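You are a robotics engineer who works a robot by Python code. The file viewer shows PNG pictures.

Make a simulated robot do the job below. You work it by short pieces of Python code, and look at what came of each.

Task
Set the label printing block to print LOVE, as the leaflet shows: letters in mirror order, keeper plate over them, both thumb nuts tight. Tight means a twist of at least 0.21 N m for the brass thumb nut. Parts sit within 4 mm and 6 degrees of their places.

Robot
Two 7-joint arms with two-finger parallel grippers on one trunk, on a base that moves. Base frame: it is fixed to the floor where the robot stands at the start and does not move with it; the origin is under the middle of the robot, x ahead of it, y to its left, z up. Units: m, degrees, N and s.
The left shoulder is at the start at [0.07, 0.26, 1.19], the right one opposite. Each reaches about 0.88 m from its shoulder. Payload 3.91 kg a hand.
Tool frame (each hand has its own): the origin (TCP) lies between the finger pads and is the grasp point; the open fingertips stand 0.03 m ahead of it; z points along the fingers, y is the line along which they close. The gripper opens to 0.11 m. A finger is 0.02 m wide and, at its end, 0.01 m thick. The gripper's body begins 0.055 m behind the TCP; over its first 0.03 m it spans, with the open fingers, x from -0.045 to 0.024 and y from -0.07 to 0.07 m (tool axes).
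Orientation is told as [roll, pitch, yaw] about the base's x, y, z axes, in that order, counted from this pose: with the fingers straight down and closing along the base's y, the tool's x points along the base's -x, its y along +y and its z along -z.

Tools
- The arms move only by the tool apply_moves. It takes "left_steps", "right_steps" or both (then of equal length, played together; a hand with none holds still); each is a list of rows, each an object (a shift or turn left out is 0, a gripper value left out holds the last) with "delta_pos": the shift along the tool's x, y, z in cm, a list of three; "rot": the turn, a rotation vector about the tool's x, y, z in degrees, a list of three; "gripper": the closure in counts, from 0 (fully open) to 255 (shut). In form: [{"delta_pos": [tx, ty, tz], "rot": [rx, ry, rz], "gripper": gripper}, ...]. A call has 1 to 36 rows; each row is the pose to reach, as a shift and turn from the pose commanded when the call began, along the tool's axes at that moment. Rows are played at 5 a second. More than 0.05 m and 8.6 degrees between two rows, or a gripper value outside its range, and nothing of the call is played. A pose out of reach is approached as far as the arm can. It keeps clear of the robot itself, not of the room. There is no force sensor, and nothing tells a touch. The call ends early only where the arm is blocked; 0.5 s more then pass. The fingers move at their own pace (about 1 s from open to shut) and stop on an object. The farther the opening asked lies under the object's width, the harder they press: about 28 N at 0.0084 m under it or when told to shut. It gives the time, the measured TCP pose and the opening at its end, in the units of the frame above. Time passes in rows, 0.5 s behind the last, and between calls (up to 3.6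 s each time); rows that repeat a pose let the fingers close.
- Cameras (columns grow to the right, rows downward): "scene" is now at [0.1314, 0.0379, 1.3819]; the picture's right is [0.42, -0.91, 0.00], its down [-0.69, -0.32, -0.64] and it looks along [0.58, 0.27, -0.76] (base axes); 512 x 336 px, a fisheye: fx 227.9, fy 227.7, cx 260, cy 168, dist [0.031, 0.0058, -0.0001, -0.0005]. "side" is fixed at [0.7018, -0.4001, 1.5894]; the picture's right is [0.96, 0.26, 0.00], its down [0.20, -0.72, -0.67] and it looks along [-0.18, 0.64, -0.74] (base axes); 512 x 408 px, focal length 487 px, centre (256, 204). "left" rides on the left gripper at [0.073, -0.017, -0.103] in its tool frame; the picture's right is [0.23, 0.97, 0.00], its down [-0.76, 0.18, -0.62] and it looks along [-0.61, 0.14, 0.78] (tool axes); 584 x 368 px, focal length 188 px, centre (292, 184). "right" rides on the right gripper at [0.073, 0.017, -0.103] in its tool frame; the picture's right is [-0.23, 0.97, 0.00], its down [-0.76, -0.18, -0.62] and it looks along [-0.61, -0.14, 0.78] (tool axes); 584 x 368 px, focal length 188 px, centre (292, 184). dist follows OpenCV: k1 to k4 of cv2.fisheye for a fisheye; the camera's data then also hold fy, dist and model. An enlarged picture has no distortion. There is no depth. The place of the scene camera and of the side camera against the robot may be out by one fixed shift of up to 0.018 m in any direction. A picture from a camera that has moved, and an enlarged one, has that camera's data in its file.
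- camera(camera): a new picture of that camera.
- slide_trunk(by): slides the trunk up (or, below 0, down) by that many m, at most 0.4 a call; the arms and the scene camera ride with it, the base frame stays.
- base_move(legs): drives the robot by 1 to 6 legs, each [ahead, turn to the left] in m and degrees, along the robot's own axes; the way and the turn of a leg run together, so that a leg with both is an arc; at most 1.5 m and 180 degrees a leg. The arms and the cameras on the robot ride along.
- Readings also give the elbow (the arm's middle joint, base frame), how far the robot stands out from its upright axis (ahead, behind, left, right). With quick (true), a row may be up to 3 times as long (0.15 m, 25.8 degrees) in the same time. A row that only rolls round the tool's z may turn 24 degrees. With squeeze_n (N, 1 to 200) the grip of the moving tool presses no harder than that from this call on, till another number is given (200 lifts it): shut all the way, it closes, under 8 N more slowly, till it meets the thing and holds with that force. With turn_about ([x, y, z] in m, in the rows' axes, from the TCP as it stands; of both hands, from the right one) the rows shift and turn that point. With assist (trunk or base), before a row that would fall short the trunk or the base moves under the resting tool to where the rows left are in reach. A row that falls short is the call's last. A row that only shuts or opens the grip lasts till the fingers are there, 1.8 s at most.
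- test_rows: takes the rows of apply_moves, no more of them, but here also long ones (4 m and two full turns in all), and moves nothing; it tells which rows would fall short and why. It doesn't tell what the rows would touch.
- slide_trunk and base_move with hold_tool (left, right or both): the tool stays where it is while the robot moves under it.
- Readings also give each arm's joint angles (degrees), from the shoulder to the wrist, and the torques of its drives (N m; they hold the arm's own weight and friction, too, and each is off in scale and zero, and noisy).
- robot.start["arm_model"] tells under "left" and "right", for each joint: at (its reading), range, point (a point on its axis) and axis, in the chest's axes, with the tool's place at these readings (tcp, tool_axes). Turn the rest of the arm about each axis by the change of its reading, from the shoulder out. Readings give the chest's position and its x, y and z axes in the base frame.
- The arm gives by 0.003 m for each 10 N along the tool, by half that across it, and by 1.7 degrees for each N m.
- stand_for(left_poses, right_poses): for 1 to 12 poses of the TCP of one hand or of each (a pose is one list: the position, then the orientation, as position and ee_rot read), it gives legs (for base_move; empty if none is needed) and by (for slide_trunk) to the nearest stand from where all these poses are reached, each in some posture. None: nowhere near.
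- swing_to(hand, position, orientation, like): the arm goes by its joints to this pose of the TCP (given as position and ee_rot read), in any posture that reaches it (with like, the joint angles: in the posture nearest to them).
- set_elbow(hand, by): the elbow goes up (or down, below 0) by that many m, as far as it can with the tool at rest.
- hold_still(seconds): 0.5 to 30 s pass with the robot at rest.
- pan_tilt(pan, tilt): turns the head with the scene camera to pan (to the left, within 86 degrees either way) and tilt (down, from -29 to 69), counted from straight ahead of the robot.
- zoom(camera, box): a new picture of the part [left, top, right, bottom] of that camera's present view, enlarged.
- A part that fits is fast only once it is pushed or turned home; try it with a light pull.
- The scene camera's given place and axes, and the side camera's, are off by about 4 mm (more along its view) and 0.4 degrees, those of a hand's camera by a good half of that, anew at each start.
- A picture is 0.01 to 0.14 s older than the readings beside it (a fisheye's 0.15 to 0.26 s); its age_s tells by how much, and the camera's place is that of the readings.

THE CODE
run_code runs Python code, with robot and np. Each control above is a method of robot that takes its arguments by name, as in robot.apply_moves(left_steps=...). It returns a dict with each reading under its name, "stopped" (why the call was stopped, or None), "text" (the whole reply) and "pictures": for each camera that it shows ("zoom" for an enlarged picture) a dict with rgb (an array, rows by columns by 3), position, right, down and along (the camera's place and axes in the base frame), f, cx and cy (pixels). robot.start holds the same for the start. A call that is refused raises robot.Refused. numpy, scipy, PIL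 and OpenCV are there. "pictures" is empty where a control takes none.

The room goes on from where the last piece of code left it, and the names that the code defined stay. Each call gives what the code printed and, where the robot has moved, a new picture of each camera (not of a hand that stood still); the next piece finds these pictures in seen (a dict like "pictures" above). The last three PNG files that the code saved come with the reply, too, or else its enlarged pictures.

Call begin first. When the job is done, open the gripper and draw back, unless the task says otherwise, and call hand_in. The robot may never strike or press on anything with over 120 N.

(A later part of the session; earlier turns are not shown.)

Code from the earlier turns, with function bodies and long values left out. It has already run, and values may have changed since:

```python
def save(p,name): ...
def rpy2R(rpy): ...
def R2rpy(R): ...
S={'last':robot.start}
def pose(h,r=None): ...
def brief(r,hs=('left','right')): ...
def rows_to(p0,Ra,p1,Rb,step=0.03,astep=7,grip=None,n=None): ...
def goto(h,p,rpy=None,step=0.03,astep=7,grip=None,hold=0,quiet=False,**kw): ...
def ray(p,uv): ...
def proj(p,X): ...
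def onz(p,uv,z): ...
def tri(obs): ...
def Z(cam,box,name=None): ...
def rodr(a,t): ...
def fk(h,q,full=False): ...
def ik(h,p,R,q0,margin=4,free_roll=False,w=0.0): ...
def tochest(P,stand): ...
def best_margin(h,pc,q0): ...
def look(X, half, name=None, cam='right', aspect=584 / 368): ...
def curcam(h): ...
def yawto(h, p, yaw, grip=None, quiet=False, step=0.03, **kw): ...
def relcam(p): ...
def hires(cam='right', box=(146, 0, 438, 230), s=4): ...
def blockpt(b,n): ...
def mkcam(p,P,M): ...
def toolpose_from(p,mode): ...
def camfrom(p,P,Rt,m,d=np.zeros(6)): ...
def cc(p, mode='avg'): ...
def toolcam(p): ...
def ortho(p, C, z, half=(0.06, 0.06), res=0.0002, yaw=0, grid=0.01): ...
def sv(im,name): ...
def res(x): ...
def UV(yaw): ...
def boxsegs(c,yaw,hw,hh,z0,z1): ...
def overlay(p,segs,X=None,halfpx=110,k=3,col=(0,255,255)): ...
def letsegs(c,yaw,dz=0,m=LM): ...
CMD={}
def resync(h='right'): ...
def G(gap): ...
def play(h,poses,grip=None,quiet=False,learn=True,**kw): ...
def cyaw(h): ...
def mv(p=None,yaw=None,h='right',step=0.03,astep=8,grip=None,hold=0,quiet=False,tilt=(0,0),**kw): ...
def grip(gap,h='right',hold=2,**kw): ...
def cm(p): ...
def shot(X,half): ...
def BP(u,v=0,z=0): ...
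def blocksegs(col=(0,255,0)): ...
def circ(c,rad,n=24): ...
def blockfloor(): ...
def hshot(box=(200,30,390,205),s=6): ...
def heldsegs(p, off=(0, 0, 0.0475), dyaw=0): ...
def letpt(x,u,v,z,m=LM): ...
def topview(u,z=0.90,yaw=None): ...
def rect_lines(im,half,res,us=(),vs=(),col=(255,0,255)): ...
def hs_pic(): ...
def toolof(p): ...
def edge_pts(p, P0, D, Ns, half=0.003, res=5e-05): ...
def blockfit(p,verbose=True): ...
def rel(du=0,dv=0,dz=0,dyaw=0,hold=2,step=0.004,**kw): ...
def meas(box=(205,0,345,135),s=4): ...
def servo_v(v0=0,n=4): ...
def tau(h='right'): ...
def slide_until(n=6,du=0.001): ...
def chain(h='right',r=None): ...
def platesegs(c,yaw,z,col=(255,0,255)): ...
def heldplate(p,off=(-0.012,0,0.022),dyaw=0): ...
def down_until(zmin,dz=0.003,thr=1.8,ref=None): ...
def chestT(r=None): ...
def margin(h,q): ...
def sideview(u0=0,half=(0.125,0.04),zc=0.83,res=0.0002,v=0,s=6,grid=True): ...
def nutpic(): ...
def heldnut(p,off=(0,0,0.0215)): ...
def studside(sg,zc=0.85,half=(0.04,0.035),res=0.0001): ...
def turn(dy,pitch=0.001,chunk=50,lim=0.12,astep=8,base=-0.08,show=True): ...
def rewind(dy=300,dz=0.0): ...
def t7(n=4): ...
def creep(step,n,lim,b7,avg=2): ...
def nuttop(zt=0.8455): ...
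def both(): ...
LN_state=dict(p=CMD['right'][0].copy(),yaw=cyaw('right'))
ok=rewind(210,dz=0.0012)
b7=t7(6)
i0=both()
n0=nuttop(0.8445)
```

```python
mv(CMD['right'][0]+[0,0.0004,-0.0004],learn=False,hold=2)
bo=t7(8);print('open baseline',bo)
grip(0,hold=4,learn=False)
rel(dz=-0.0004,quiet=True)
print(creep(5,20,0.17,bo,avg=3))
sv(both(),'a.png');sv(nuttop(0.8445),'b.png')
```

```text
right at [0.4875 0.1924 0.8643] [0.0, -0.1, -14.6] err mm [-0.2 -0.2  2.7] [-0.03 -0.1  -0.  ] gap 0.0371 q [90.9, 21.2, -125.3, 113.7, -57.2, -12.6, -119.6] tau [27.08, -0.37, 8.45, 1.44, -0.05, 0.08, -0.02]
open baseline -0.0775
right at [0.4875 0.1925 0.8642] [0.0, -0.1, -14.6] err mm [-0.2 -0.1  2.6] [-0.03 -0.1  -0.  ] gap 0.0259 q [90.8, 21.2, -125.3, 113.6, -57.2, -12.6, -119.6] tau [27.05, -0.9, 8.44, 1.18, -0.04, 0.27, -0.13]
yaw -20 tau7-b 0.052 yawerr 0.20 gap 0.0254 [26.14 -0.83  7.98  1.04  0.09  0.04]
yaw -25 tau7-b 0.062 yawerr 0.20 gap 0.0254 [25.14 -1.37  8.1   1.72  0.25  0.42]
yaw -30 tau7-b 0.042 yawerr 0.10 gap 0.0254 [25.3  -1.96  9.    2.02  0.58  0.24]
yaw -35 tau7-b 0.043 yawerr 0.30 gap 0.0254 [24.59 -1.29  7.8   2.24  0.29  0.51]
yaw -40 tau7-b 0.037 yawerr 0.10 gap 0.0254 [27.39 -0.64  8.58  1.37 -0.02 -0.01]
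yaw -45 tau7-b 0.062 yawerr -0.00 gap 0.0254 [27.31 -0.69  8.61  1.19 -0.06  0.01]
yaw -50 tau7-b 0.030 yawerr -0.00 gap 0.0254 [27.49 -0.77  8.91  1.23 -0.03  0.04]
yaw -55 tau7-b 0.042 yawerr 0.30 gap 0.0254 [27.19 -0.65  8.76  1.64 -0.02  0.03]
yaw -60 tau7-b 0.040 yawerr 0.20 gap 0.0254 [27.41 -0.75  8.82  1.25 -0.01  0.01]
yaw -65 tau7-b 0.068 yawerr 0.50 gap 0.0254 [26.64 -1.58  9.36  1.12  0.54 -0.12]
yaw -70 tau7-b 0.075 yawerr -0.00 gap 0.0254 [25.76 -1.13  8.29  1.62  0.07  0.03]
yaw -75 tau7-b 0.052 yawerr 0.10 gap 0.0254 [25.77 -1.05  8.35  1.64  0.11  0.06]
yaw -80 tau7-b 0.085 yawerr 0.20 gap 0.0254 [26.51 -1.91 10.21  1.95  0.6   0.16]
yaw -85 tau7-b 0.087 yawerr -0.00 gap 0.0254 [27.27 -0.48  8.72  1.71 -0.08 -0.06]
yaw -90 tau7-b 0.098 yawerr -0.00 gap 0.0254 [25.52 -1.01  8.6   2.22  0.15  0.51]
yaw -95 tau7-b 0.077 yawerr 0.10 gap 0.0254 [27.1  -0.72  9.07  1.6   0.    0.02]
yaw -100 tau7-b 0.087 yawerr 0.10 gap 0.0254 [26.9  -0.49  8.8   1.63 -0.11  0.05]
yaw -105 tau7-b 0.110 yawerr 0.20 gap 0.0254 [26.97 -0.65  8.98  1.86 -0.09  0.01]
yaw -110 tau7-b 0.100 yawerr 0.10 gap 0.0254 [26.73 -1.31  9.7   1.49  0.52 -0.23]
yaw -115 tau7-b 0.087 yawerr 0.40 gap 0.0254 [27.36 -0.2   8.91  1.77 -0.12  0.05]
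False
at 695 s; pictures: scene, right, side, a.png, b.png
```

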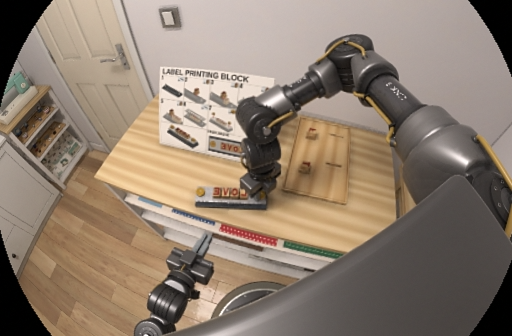

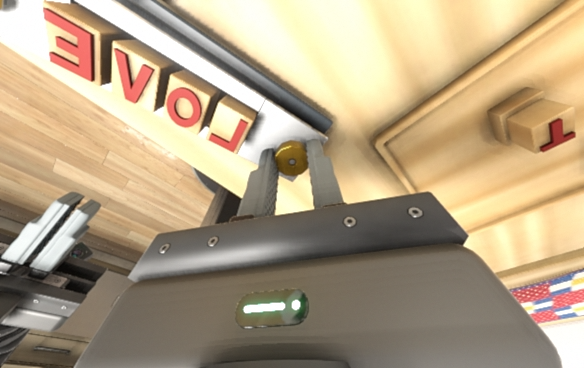

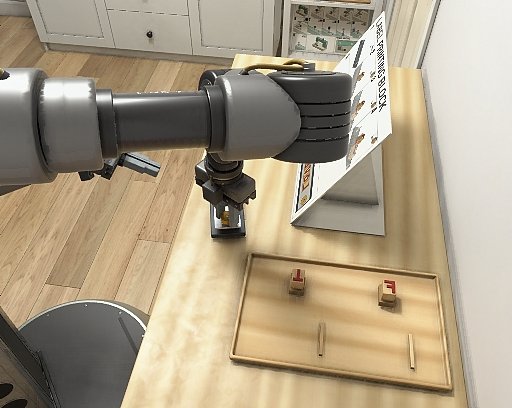

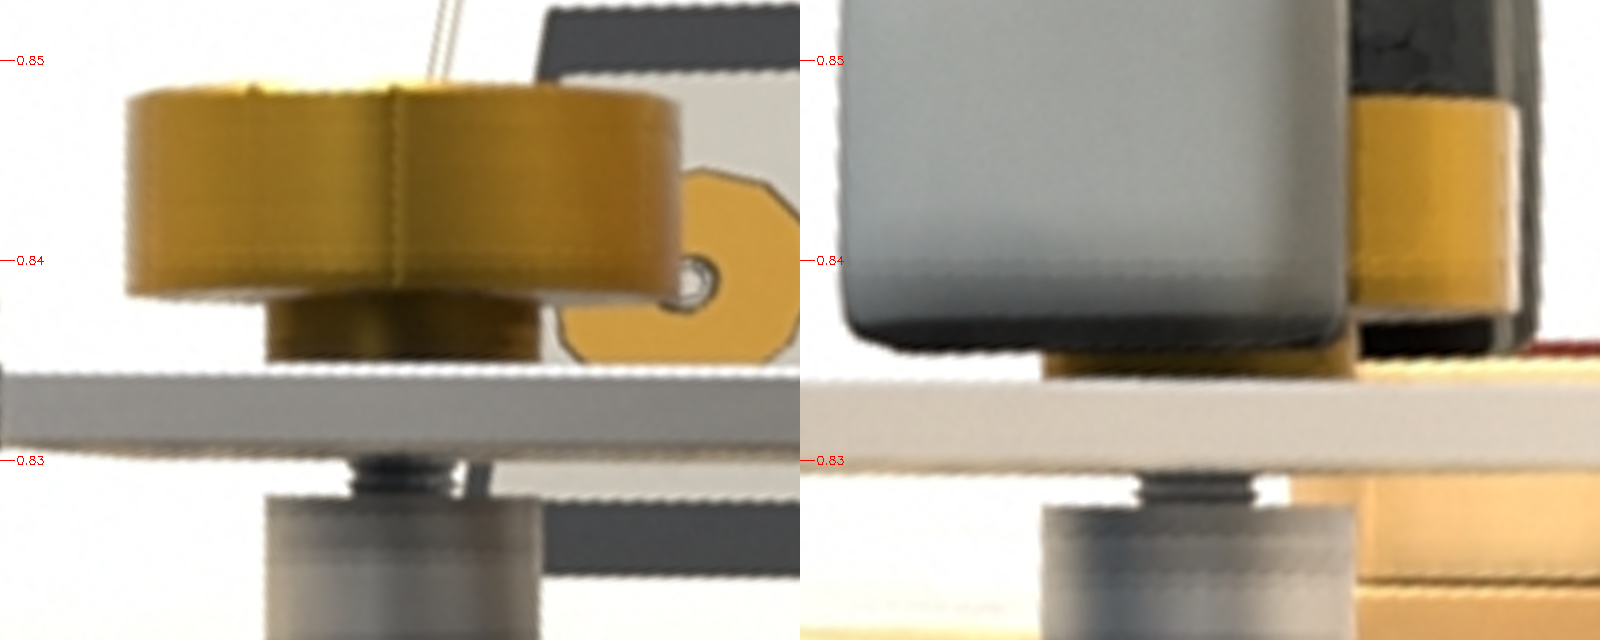

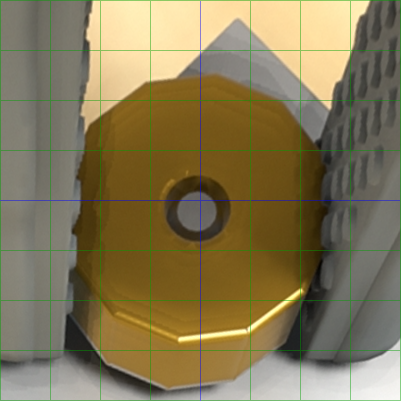

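```python
def goto_nut(state,yaw,z):
    grip(0.038,hold=2,learn=False,quiet=True)
    mv([CMD['right'][0][0],CMD['right'][0][1],0.91],step=0.012,learn=False,quiet=True)
    mv([state['p'][0],state['p'][1],0.91],yaw,learn=False,quiet=True)
    mv([state['p'][0],state['p'][1],z],step=0.01,hold=2,learn=False)
RN_state=dict(p=CMD['right'][0].copy(),yaw=cyaw('right'));print(RN_state,LN_state)
# left nut was gripped on collision flats at yaw -240 (gap 0.0252): same flats every 45 degrees
goto_nut(LN_state,-15,0.8635)
sv(both(),'a.png');sv(nuttop(0.8448),'b.png')
```

```text
{'p': array([0.4877, 0.1926, 0.861 ]), 'yaw': np.float64(-114.59999999999948)} {'p': array([0.4231, 0.3668, 0.8647]), 'yaw': np.float64(-239.9900000018269)}
right at [0.423  0.3665 0.8657] [-0.2, 0.0, -15.1] err mm [-0.1 -0.3  2.2] [-0.19  0.05 -0.1 ] gap 0.0382 q [90.2, -4.9, -123.7, 79.7, -56.8, 6.1, -121.2] tau [29.94, -1.06, 8.33, -0.66, -0.01, 0.15, -0.16]
at 702 s; pictures: scene, right, side, a.png, b.png
```

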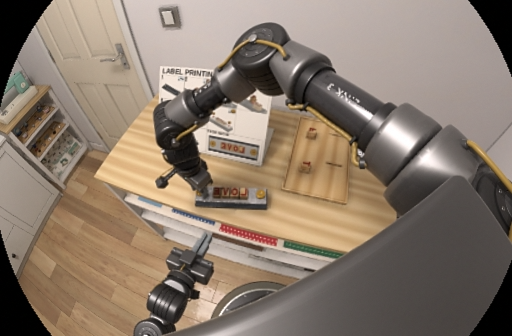

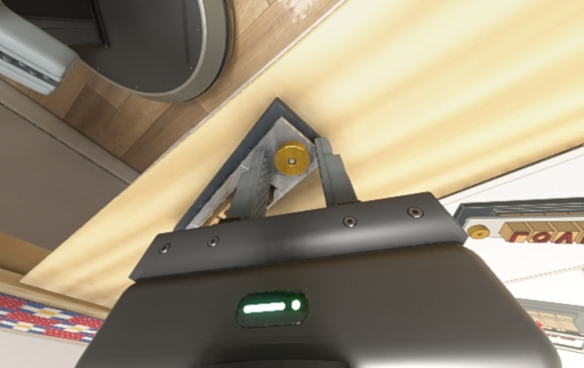

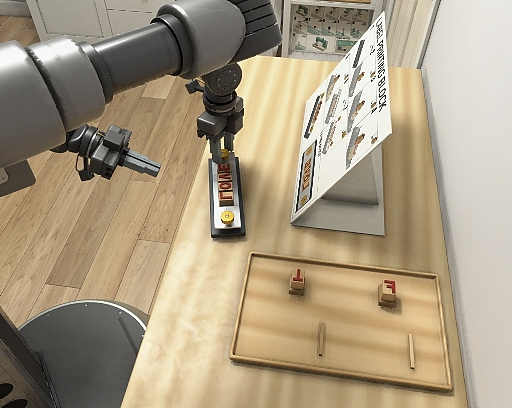

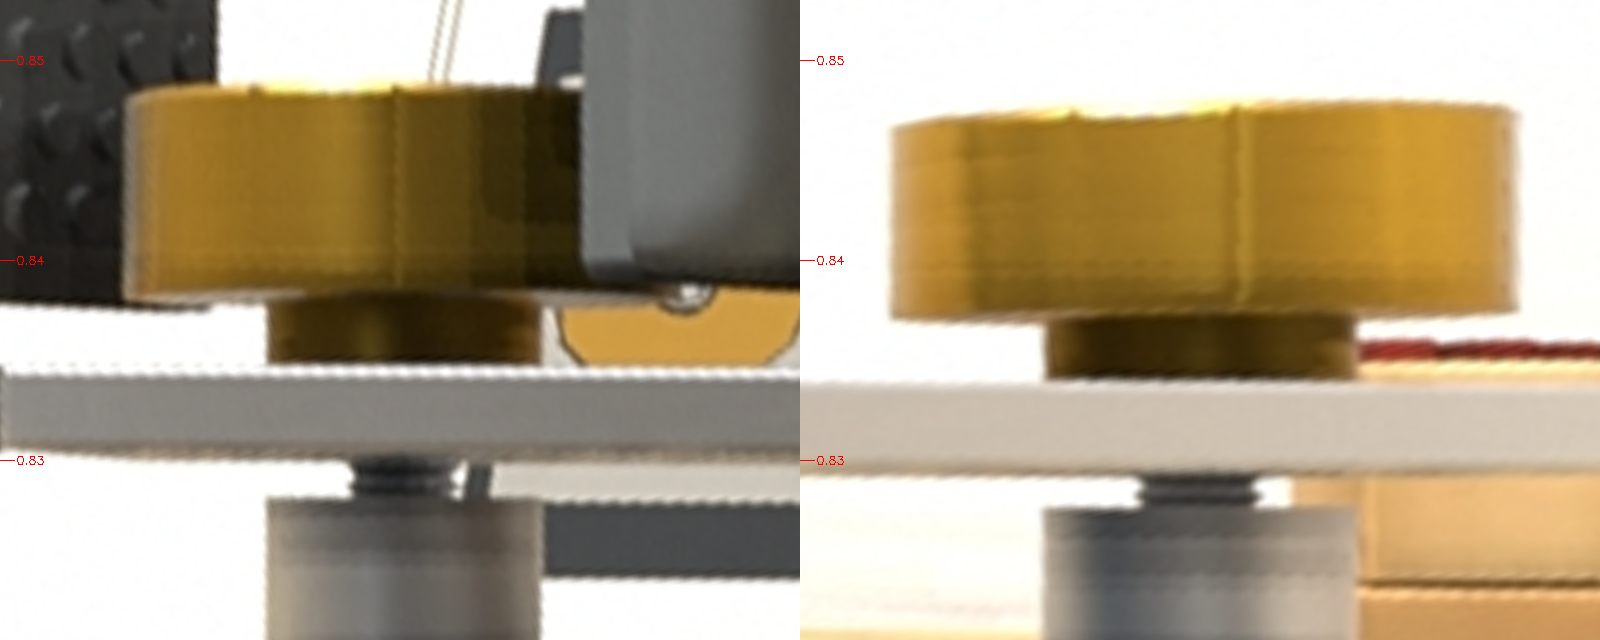

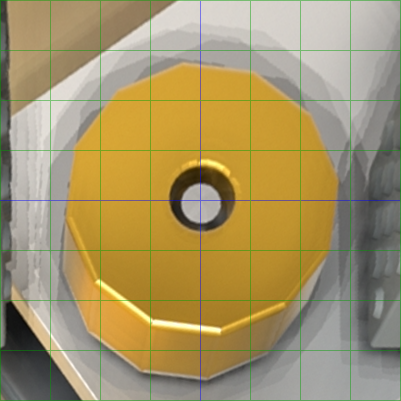

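```python
rel(dz=-0.0015)
bo=t7(8);print('open baseline',bo)
grip(0,hold=4,learn=False)
print(creep(8,26,0.16,-0.075,avg=2))
sv(both(),'a.png');sv(nuttop(0.8445),'b.png')
```

```text
right at [0.4225 0.3683 0.8624] [-0.2, 0.0, -15.1] err mm [-0.6  1.5  0.4] [-0.19  0.05 -0.1 ] gap 0.0382 q [89.9, -5.0, -123.9, 79.3, -56.7, 6.1, -121.4] tau [31.14, -0.95, 8.4, -0.25, -0.04, 0.04, -0.08]
open baseline -0.08374999999999999
right at [0.4216 0.3669 0.8627] [-0.3, 0.0, -15.1] err mm [-1.5  0.1  0.7] [-0.29  0.08 -0.1 ] gap 0.0252 q [89.9, -5.0, -123.9, 79.3, -56.7, 6.1, -121.4] tau [31.5, -1.1, 9.14, -1.34, 0.24, -0.39, -0.02]
yaw -23 tau7-b 0.085 yawerr 0.20 gap 0.0252 [30.78 -2.02 10.06  0.4   0.17  0.54]
yaw -31 tau7-b 0.075 yawerr 0.20 gap 0.0252 [32.71 -0.75  9.8  -0.28 -0.03 -0.07]
yaw -39 tau7-b 0.068 yawerr 0.10 gap 0.0252 [32.41 -1.13  9.87 -0.64 -0.02 -0.07]
yaw -47 tau7-b 0.092 yawerr 0.30 gap 0.0252 [32.7  -1.08  9.91 -0.48  0.05 -0.08]
yaw -55 tau7-b 0.092 yawerr 0.20 gap 0.0252 [31.79 -0.48  8.42  0.34 -0.65  0.16]
yaw -63 tau7-b 0.085 yawerr 0.30 gap 0.0252 [32.6  -0.98 10.38  0.07 -0.02 -0.06]
yaw -71 tau7-b 0.102 yawerr 0.20 gap 0.0252 [30.8  -2.51 10.71  1.01  0.07  0.5 ]
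yaw -79 tau7-b 0.105 yawerr 0.10 gap 0.0252 [29.94 -2.35 10.33  1.16 -0.3   0.72]
yaw -87 tau7-b 0.092 yawerr 0.30 gap 0.0252 [31.27 -0.74  9.14  0.85 -0.56  0.25]
yaw -95 tau7-b 0.125 yawerr 0.30 gap 0.0252 [31.15 -1.3   9.38  1.27 -0.56  0.5 ]
yaw -103 tau7-b 0.138 yawerr 0.30 gap 0.0252 [30.01 -1.16  9.52  1.2  -0.66  0.67]
yaw -111 tau7-b 0.122 yawerr 0.30 gap 0.0252 [30.37 -2.78 10.86  1.53  0.11  0.56]
yaw -119 tau7-b 0.148 yawerr 0.20 gap 0.0252 [30.38 -3.08 10.97  1.41  0.11  0.6 ]
yaw -127 tau7-b 0.138 yawerr 0.20 gap 0.0252 [31.78 -2.96 11.31  1.6  -0.01  0.59]
yaw -135 tau7-b 0.165 yawerr 0.40 gap 0.0252 [30.28 -2.93 10.94  1.52  0.18  0.6 ]
True
at 737 s; pictures: scene, right, side, a.png, b.png
```

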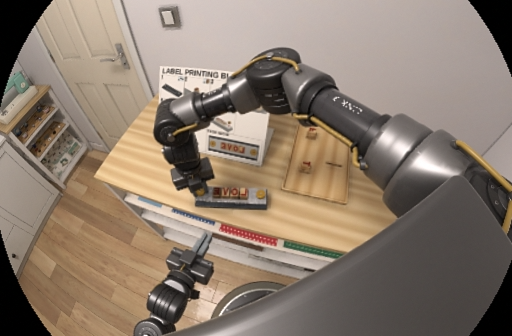

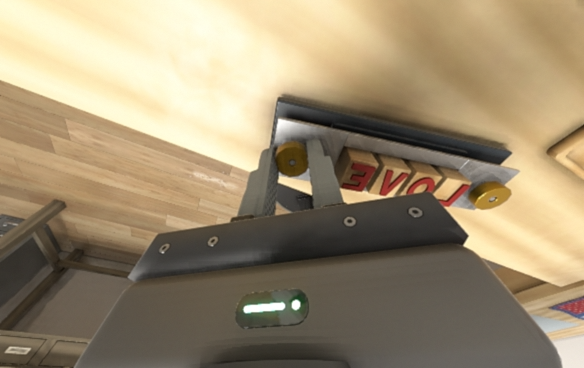

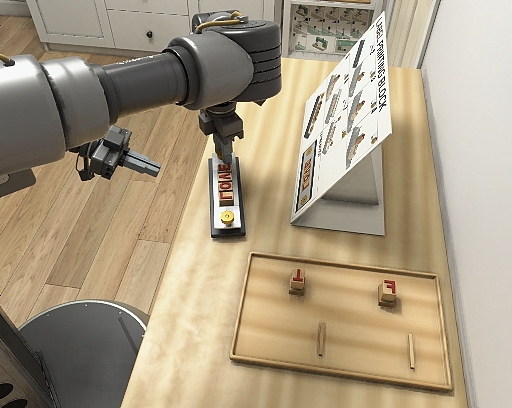

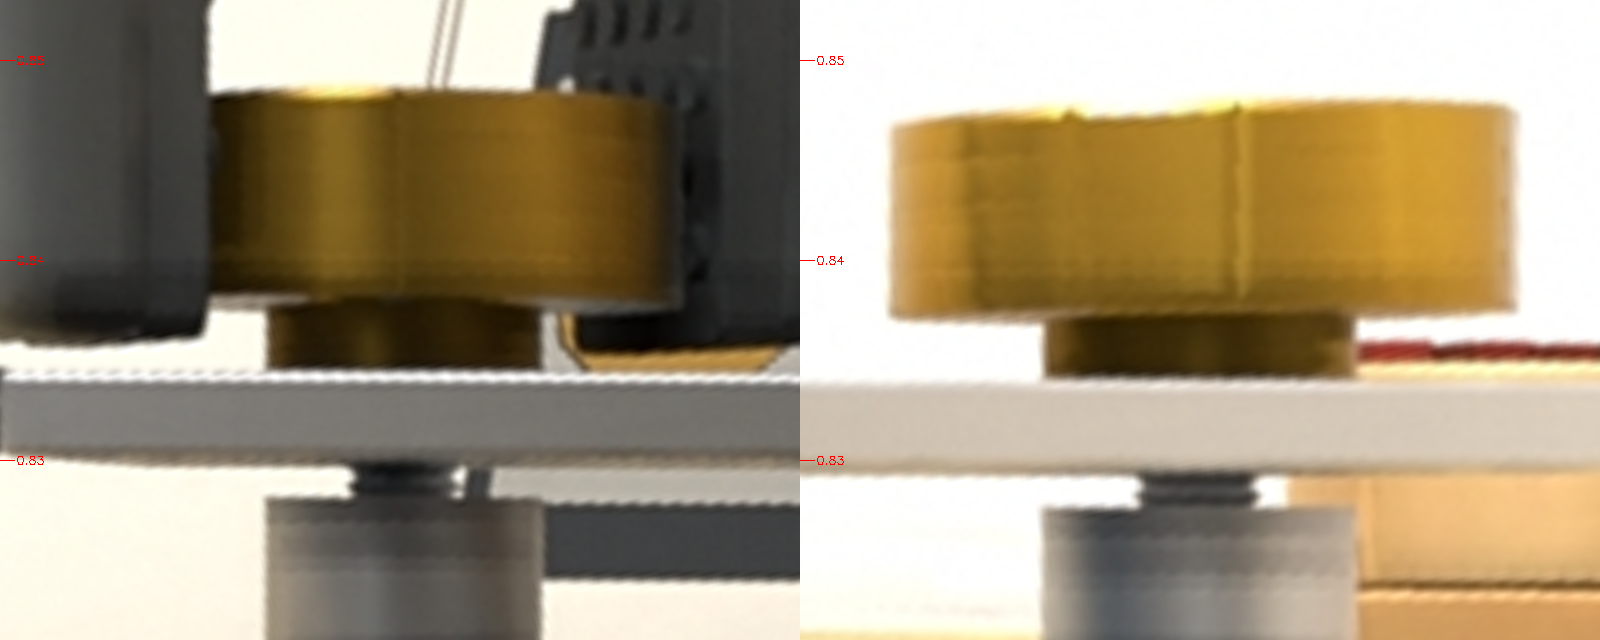

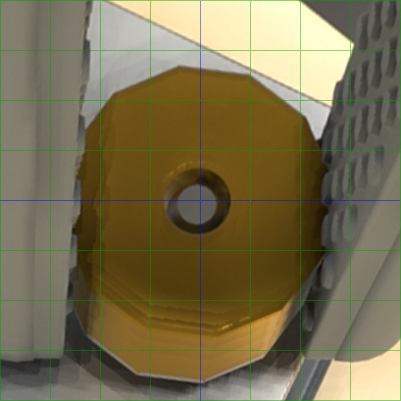

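```python
print(creep(8,18,0.235,-0.077,avg=3))
sv(both(),'a.png');sv(nuttop(0.8445),'b.png')
```

```text
yaw -143 tau7-b 0.130 yawerr 0.20 gap 0.0252 [30.59 -2.82 11.03  1.5   0.16  0.61]
yaw -151 tau7-b 0.130 yawerr 0.20 gap 0.0252 [30.11 -3.26 10.73  1.59 -0.03  0.62]
yaw -159 tau7-b 0.150 yawerr 0.30 gap 0.0252 [30.95 -2.97 10.78  1.6   0.15  0.49]
yaw -167 tau7-b 0.167 yawerr 0.20 gap 0.0252 [30.44 -3.35 10.68  1.54  0.15  0.54]
yaw -175 tau7-b 0.172 yawerr 0.20 gap 0.0252 [29.52 -3.4  10.67  1.7   0.08  0.72]
yaw -183 tau7-b 0.182 yawerr 0.10 gap 0.0252 [30.37 -3.14 10.73  1.32  0.14  0.69]
yaw -191 tau7-b 0.190 yawerr 0.10 gap 0.0252 [31.87 -3.17 11.48  1.47  0.05  0.58]
yaw -199 tau7-b 0.187 yawerr 0.20 gap 0.0252 [31.17 -3.13 11.1   1.81  0.05  0.71]
yaw -207 tau7-b 0.162 yawerr 0.20 gap 0.0252 [34.75 -1.59 11.6   0.64  0.01 -0.23]
yaw -215 tau7-b 0.200 yawerr 0.10 gap 0.0252 [34.61 -1.69 11.84  0.53  0.04 -0.1 ]
yaw -223 tau7-b 0.457 yawerr 0.60 gap 0.0254 [32.01 -2.7  11.6   1.15  0.04  0.7 ]
True
at 764 s; pictures: scene, right, side, a.png, b.png
```

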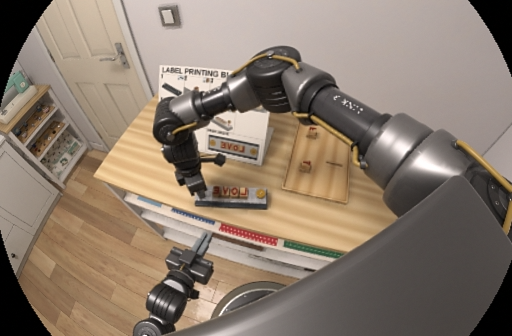

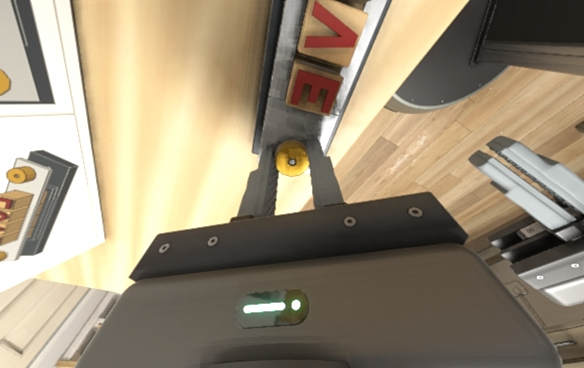

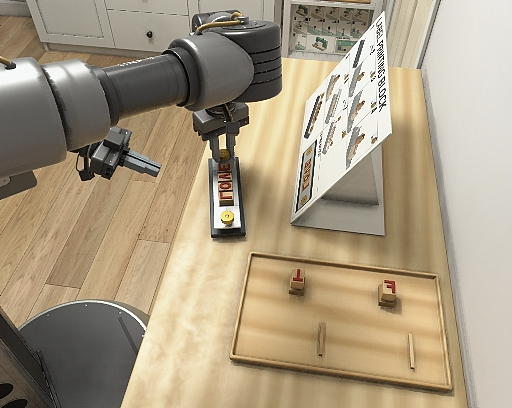

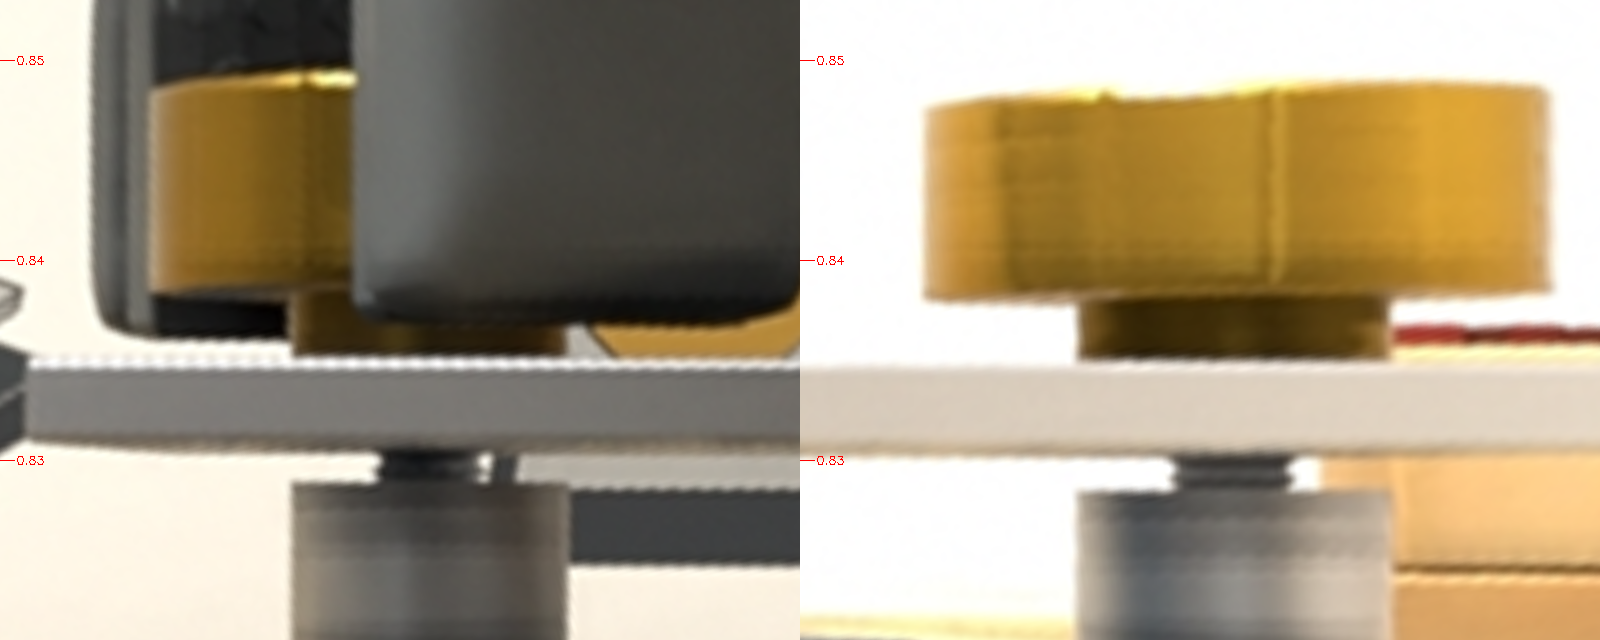

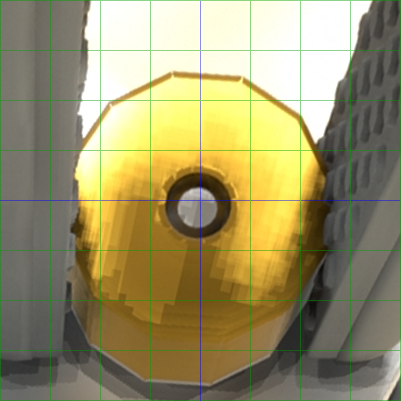

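```python
print('left held torque',t7(6)+0.077)
LN_state=dict(p=CMD['right'][0].copy(),yaw=cyaw('right'))
goto_nut(RN_state,-24.6,0.8617)
bo=t7(8);print('open baseline',bo)
sv(nuttop(0.8445),'c.png')
grip(0,hold=4,learn=False)
print(creep(4,30,0.32,-0.077,avg=2))
sv(both(),'a.png');sv(nuttop(0.8445),'b.png')
```

```text
left held torque 0.42700000000000005
right at [0.486  0.1934 0.864 ] [0.0, 0.1, -24.4] err mm [-1.7  0.8  2.3] [0.04 0.09 0.2 ] gap 0.0373 q [90.7, 21.4, -125.0, 113.6, -57.3, -12.5, -109.8] tau [28.28, -0.65, 8.65, 1.67, -0.11, 0.02, -0.01]
open baseline -0.09
right at [0.4863 0.1933 0.8641] [0.0, 0.1, -24.4] err mm [-1.4  0.7  2.4] [0.04 0.09 0.2 ] gap 0.0254 q [90.7, 21.4, -125.0, 113.6, -57.3, -12.5, -109.8] tau [27.17, -0.72, 8.03, 1.83, -0.04, 0.06, -0.05]
yaw -29 tau7-b 0.114 yawerr 0.40 gap 0.0254 [29.42 -0.73  9.43  1.11 -0.12 -0.11]
yaw -33 tau7-b 0.207 yawerr 0.20 gap 0.0254 [29.28 -0.23  9.47  1.53 -0.12  0.01]
yaw -37 tau7-b 0.210 yawerr 0.30 gap 0.0254 [29.16 -0.64  9.43  1.1  -0.12 -0.05]
yaw -41 tau7-b 0.224 yawerr 0.20 gap 0.0254 [28.88 -0.54  9.42  1.15 -0.1  -0.07]
yaw -45 tau7-b 0.200 yawerr 0.40 gap 0.0254 [29.16 -0.69  9.6   1.09 -0.09 -0.11]
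yaw -49 tau7-b 0.230 yawerr 0.30 gap 0.0254 [29.34 -0.31  9.59  1.36 -0.07 -0.06]
yaw -53 tau7-b 0.250 yawerr 0.10 gap 0.0254 [28.7  -0.24  9.56  1.46 -0.03 -0.1 ]
yaw -57 tau7-b 0.197 yawerr 0.30 gap 0.0254 [29.25 -0.4   9.52  1.43 -0.13 -0.1 ]
yaw -61 tau7-b 0.227 yawerr 0.00 gap 0.0254 [29.14 -0.55  9.66  1.31 -0.09 -0.1 ]
yaw -65 tau7-b 0.220 yawerr 0.20 gap 0.0254 [29.01 -0.45  9.61  1.06 -0.08 -0.09]
yaw -69 tau7-b 0.224 yawerr 0.40 gap 0.0254 [28.98 -0.53  9.65  1.46 -0.16 -0.03]
yaw -73 tau7-b 0.224 yawerr 0.10 gap 0.0254 [29.12 -0.09 10.03  1.42 -0.1   0.04]
yaw -77 tau7-b 0.260 yawerr 0.00 gap 0.0254 [28.9  -0.32  9.76  1.17 -0.07  0.04]
yaw -81 tau7-b 0.270 yawerr 0.20 gap 0.0254 [28.88  0.05  9.64  1.36  0.   -0.16]
yaw -85 tau7-b 0.287 yawerr 0.20 gap 0.0254 [30.27 -0.03 10.63  1.23 -0.14 -0.15]
yaw -89 tau7-b 0.290 yawerr 0.20 gap 0.0254 [28.82 -0.18 10.16  1.42 -0.01 -0.06]
yaw -93 tau7-b 0.267 yawerr 0.50 gap 0.0254 [29.13 -0.52  9.98  1.28 -0.11  0.  ]
yaw -97 tau7-b 0.337 yawerr 0.40 gap 0.0254 [28.67 -0.47  9.93  1.42 -0.12  0.01]
True
at 813 s; pictures: scene, right, side, c.png, a.png, b.png
```

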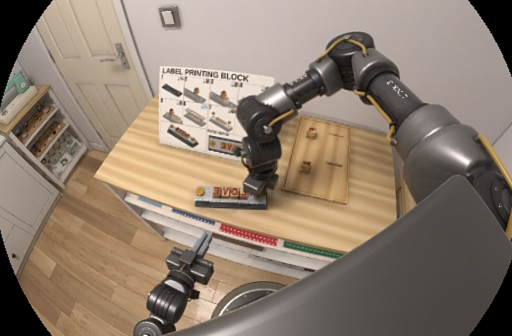

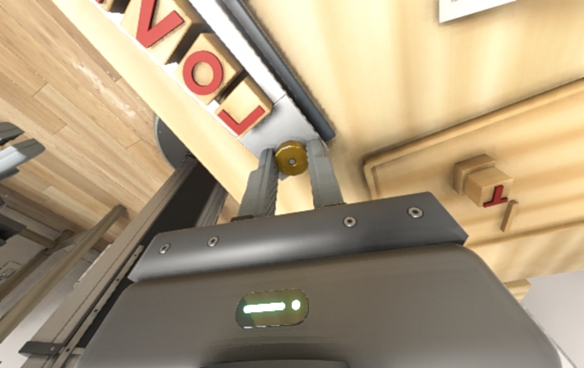

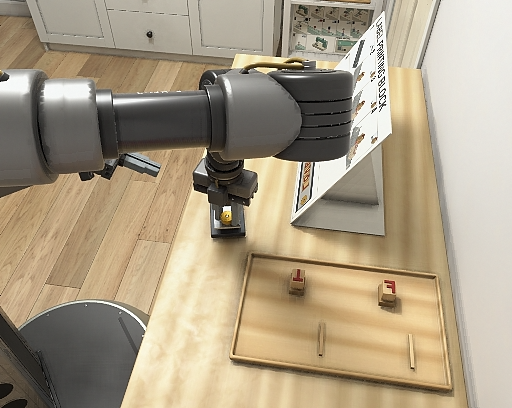

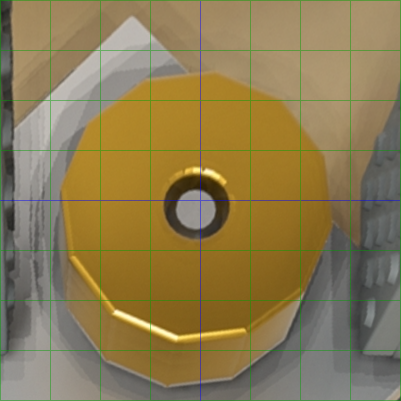

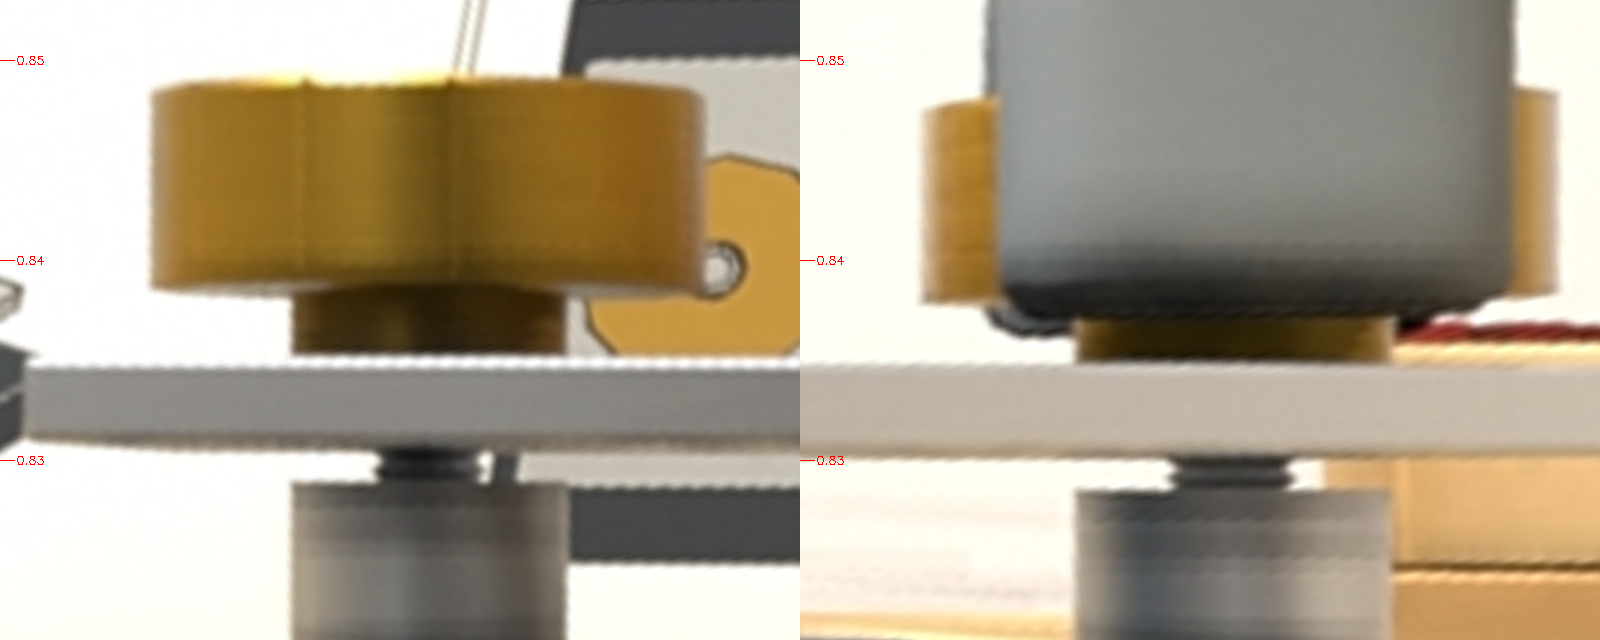

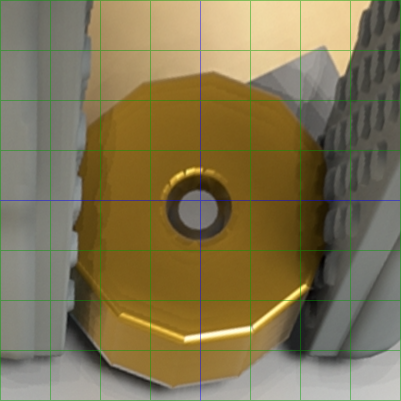

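```python
print(creep(2,25,0.47,-0.08,avg=2))
print('held',t7(6)+0.08)
sv(both(),'a.png');sv(nuttop(0.8445),'b.png')
```

```text
yaw -99 tau7-b 0.327 yawerr 0.30 gap 0.0254 [28.63 -1.22  9.81  1.42 -0.22 -0.23]
yaw -101 tau7-b 0.320 yawerr 0.50 gap 0.0255 [29.38 -1.61 11.42  1.31  0.35 -0.18]
yaw -103 tau7-b 0.260 yawerr 0.40 gap 0.0255 [29.14 -0.69 11.52  1.03  0.58 -0.12]
yaw -105 tau7-b 0.323 yawerr 0.10 gap 0.0255 [29.29 -1.03 11.59  1.78  0.48 -0.31]
yaw -107 tau7-b 0.253 yawerr 0.30 gap 0.0255 [28.88 -0.72 10.32  1.57 -0.05 -0.23]
yaw -109 tau7-b 0.183 yawerr 0.40 gap 0.0255 [28.78  0.19 10.35  1.6   0.16 -0.05]
yaw -111 tau7-b 0.310 yawerr 0.40 gap 0.0255 [28.35 -0.18 10.61  1.44  0.06 -0.26]
yaw -113 tau7-b 0.257 yawerr 0.30 gap 0.0255 [28.82 -0.15  9.69  1.46  0.02  0.02]
yaw -115 tau7-b 0.267 yawerr 0.40 gap 0.0255 [28.58  0.07 10.47  1.68  0.16 -0.25]
yaw -117 tau7-b 0.310 yawerr 0.20 gap 0.0255 [28.98 -0.85 10.08  1.18 -0.28  0.08]
yaw -119 tau7-b 0.293 yawerr 0.40 gap 0.0255 [28.56 -0.04 10.61  1.62  0.16 -0.15]
yaw -121 tau7-b 0.350 yawerr 0.30 gap 0.0255 [28.67 -0.38 10.4   1.17  0.04  0.03]
yaw -123 tau7-b 0.383 yawerr 0.10 gap 0.0255 [26.89 -1.76  9.82  2.24  0.02  0.78]
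yaw -125 tau7-b 0.263 yawerr 0.30 gap 0.0255 [29.57 -0.95  9.63  1.64 -0.15 -0.1 ]
yaw -127 tau7-b 0.393 yawerr 0.40 gap 0.0255 [28.92 -1.04 10.37  1.02 -0.3   0.09]
yaw -129 tau7-b 0.290 yawerr 0.30 gap 0.0255 [28.61 -0.06 10.36  1.84  0.05 -0.18]
yaw -131 tau7-b 0.423 yawerr 0.30 gap 0.0255 [28.62 -0.09 10.07  1.68 -0.05 -0.17]
yaw -133 tau7-b 0.390 yawerr 0.30 gap 0.0255 [28.46  0.45 10.29  1.46 -0.01 -0.18]
yaw -135 tau7-b 0.377 yawerr 0.60 gap 0.0255 [28.51 -0.39 10.09  1.14 -0.17  0.02]
yaw -137 tau7-b 0.353 yawerr 0.30 gap 0.0255 [28.85 -0.38  9.97  1.46 -0.09 -0.11]
yaw -139 tau7-b 0.387 yawerr 0.60 gap 0.0255 [28.56 -0.74  9.98  1.55 -0.15  0.05]
yaw -141 tau7-b 0.323 yawerr 0.30 gap 0.0255 [27.31 -0.87  9.96  2.5   0.27  0.26]
yaw -143 tau7-b 0.363 yawerr 0.50 gap 0.0258 [28.53 -0.53  9.91  1.54 -0.19  0.01]
yaw -145 tau7-b 0.263 yawerr 0.30 gap 0.0259 [28.27  0.16 10.42  1.94  0.11 -0.1 ]
yaw -147 tau7-b 0.237 yawerr 0.60 gap 0.0260 [28.79 -0.29 10.04  1.41 -0.11  0.1 ]
False
held 0.10500000000000001
at 853 s; pictures: scene, right, side, a.png, b.png
```

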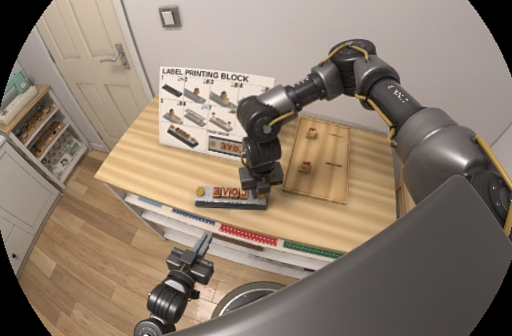

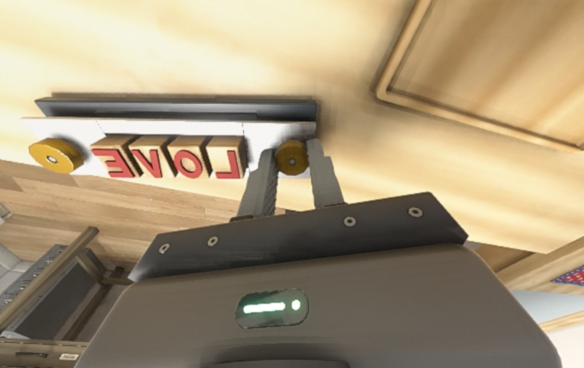

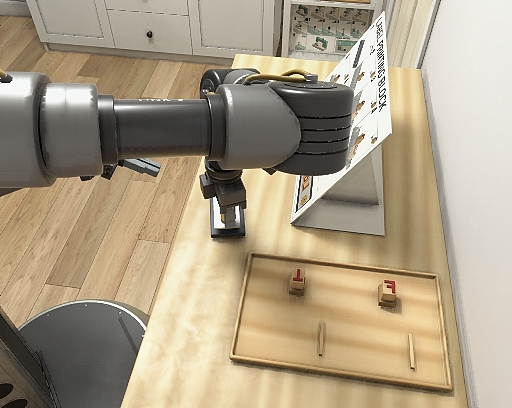

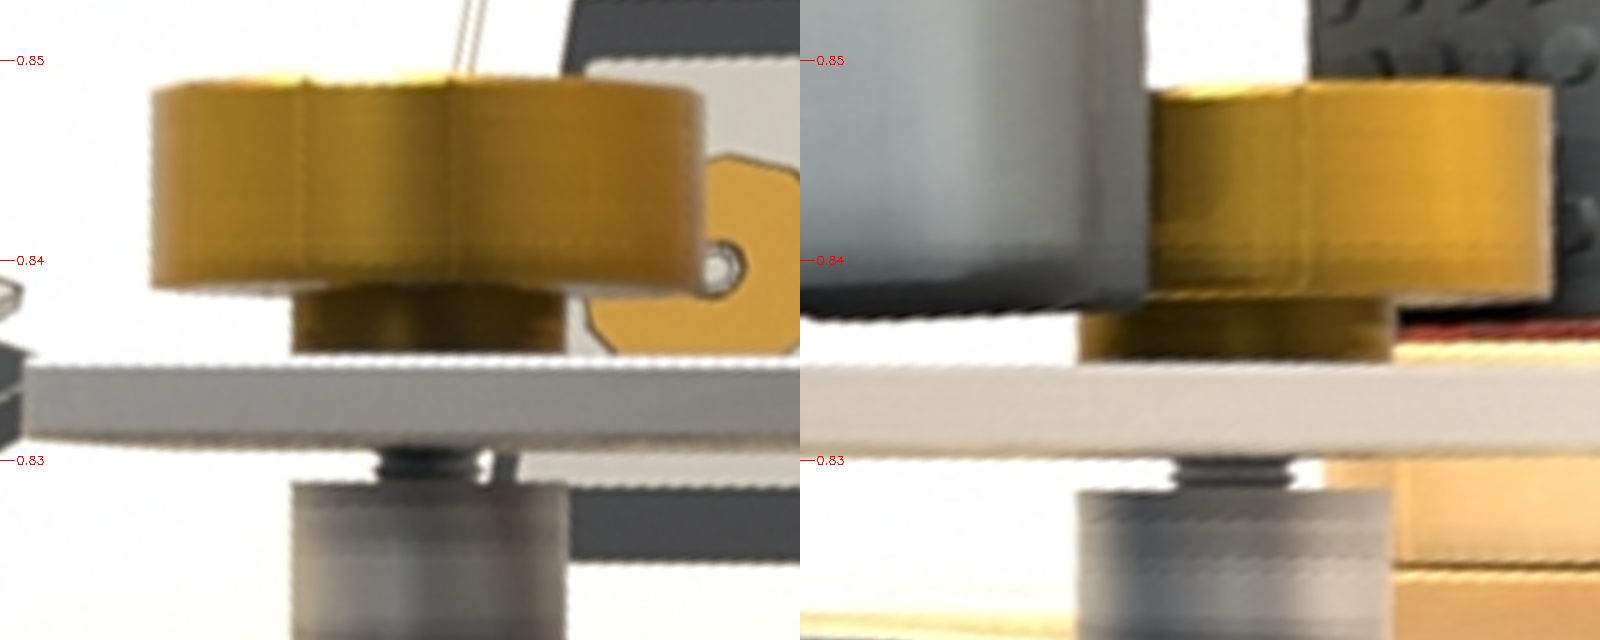

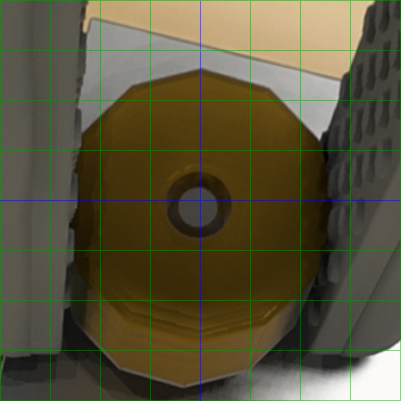

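```python
grip(0.037,hold=2,learn=False,quiet=True)
mv(CMD['right'][0]+[0,0,-0.0004],-49.6,learn=False,hold=2)
n0=nuttop(0.8442)
grip(0,hold=4,learn=False)
def twist(step,n,lim,b=-0.08):
    for k in range(n):
        r=mv(None,cyaw('right')-step,astep=3,learn=False,quiet=True);ts=[tau()[6]-b]
        g=r['right_finger_gap'];ye=((r['right_ee_rot'][2]-cyaw('right')+180)%360-180)
        ts+=[t7(1)-b for i in range(2)]
        print('yaw %.1f'%cyaw('right'),np.round(ts,2),'yawerr %.2f gap %.4f'%(ye,g))
        if np.mean(ts)>lim or g>0.0258: return True
twist(3,6,0.5)
n1=nuttop(0.8442)
sv(np.hstack([n0,n1]),'a.png')
```

```text
right at [0.4873 0.1932 0.8645] [0.0, 0.1, -49.4] err mm [-0.4  0.6  3.5] [0.08 0.06 0.2 ] gap 0.0367 q [89.3, 22.5, -121.9, 113.7, -60.2, -12.9, -85.2] tau [26.51, -0.34, 8.73, 1.42, -0.06, 0.16, -0.01]
right at [0.4868 0.193  0.8643] [0.0, 0.0, -49.5] err mm [-0.9  0.4  3.3] [0.  0.  0.1] gap 0.0253 q [89.3, 22.4, -121.8, 113.7, -60.2, -12.9, -85.1] tau [27.79, 0.45, 8.49, 1.38, -0.13, -0.22, -0.19]
yaw -52.6 [0.5  0.32 0.25] yawerr 0.80 gap 0.0254
yaw -55.6 [0.52 0.39 0.33] yawerr 0.80 gap 0.0256
yaw -58.6 [0.5  0.23 0.18] yawerr 0.90 gap 0.0257
yaw -61.6 [0.47 0.28 0.1 ] yawerr 0.90 gap 0.0260
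at 866 s; pictures: scene, right, side, a.png
```

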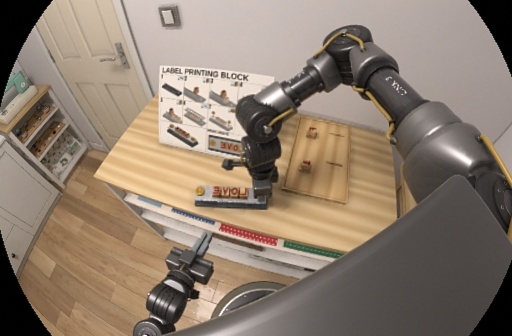

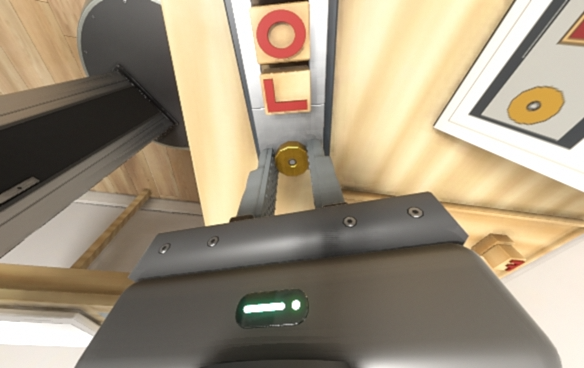

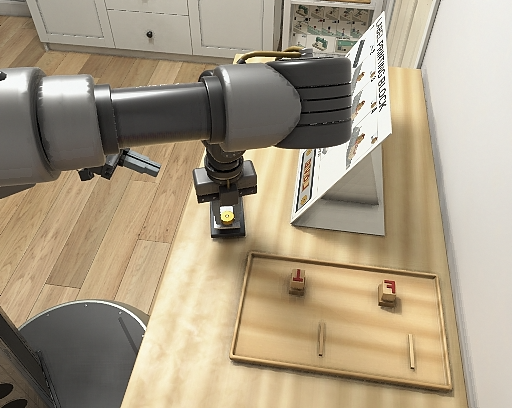

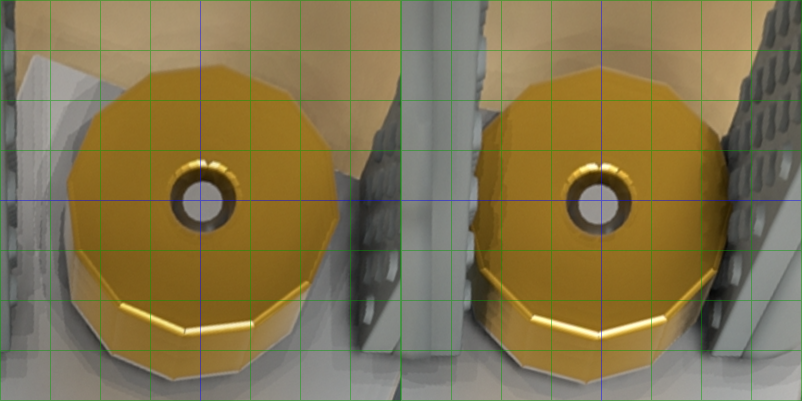

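```python
goto_nut(LN_state,-39,0.8617)
n0=nuttop(0.8445)
sv(both(),'b.png')
grip(0,hold=4,learn=False)
twist(3,5,0.48)
n1=nuttop(0.8445)
sv(np.hstack([n0,n1]),'a.png')
```

```text
right at [0.4228 0.367  0.8628] [-0.3, 0.1, -38.6] err mm [-0.3  0.2  1.1] [-0.17  0.27  0.4 ] gap 0.0381 q [87.8, -3.5, -119.6, 78.8, -60.5, 3.6, -100.1] tau [31.84, -0.83, 9.01, -0.06, -0.04, 0.0, -0.01]
right at [0.4232 0.3671 0.8638] [-0.2, 0.2, -38.6] err mm [0.1 0.3 2.1] [-0.03  0.28  0.4 ] gap 0.0252 q [87.9, -3.4, -119.5, 79.0, -60.6, 3.5, -99.9] tau [29.75, -1.18, 8.37, 0.26, -0.34, 0.66, -0.09]
yaw -42.0 [0.58 0.5  0.53] yawerr 1.20 gap 0.0252
at 874 s; pictures: scene, right, side, b.png, a.png
```

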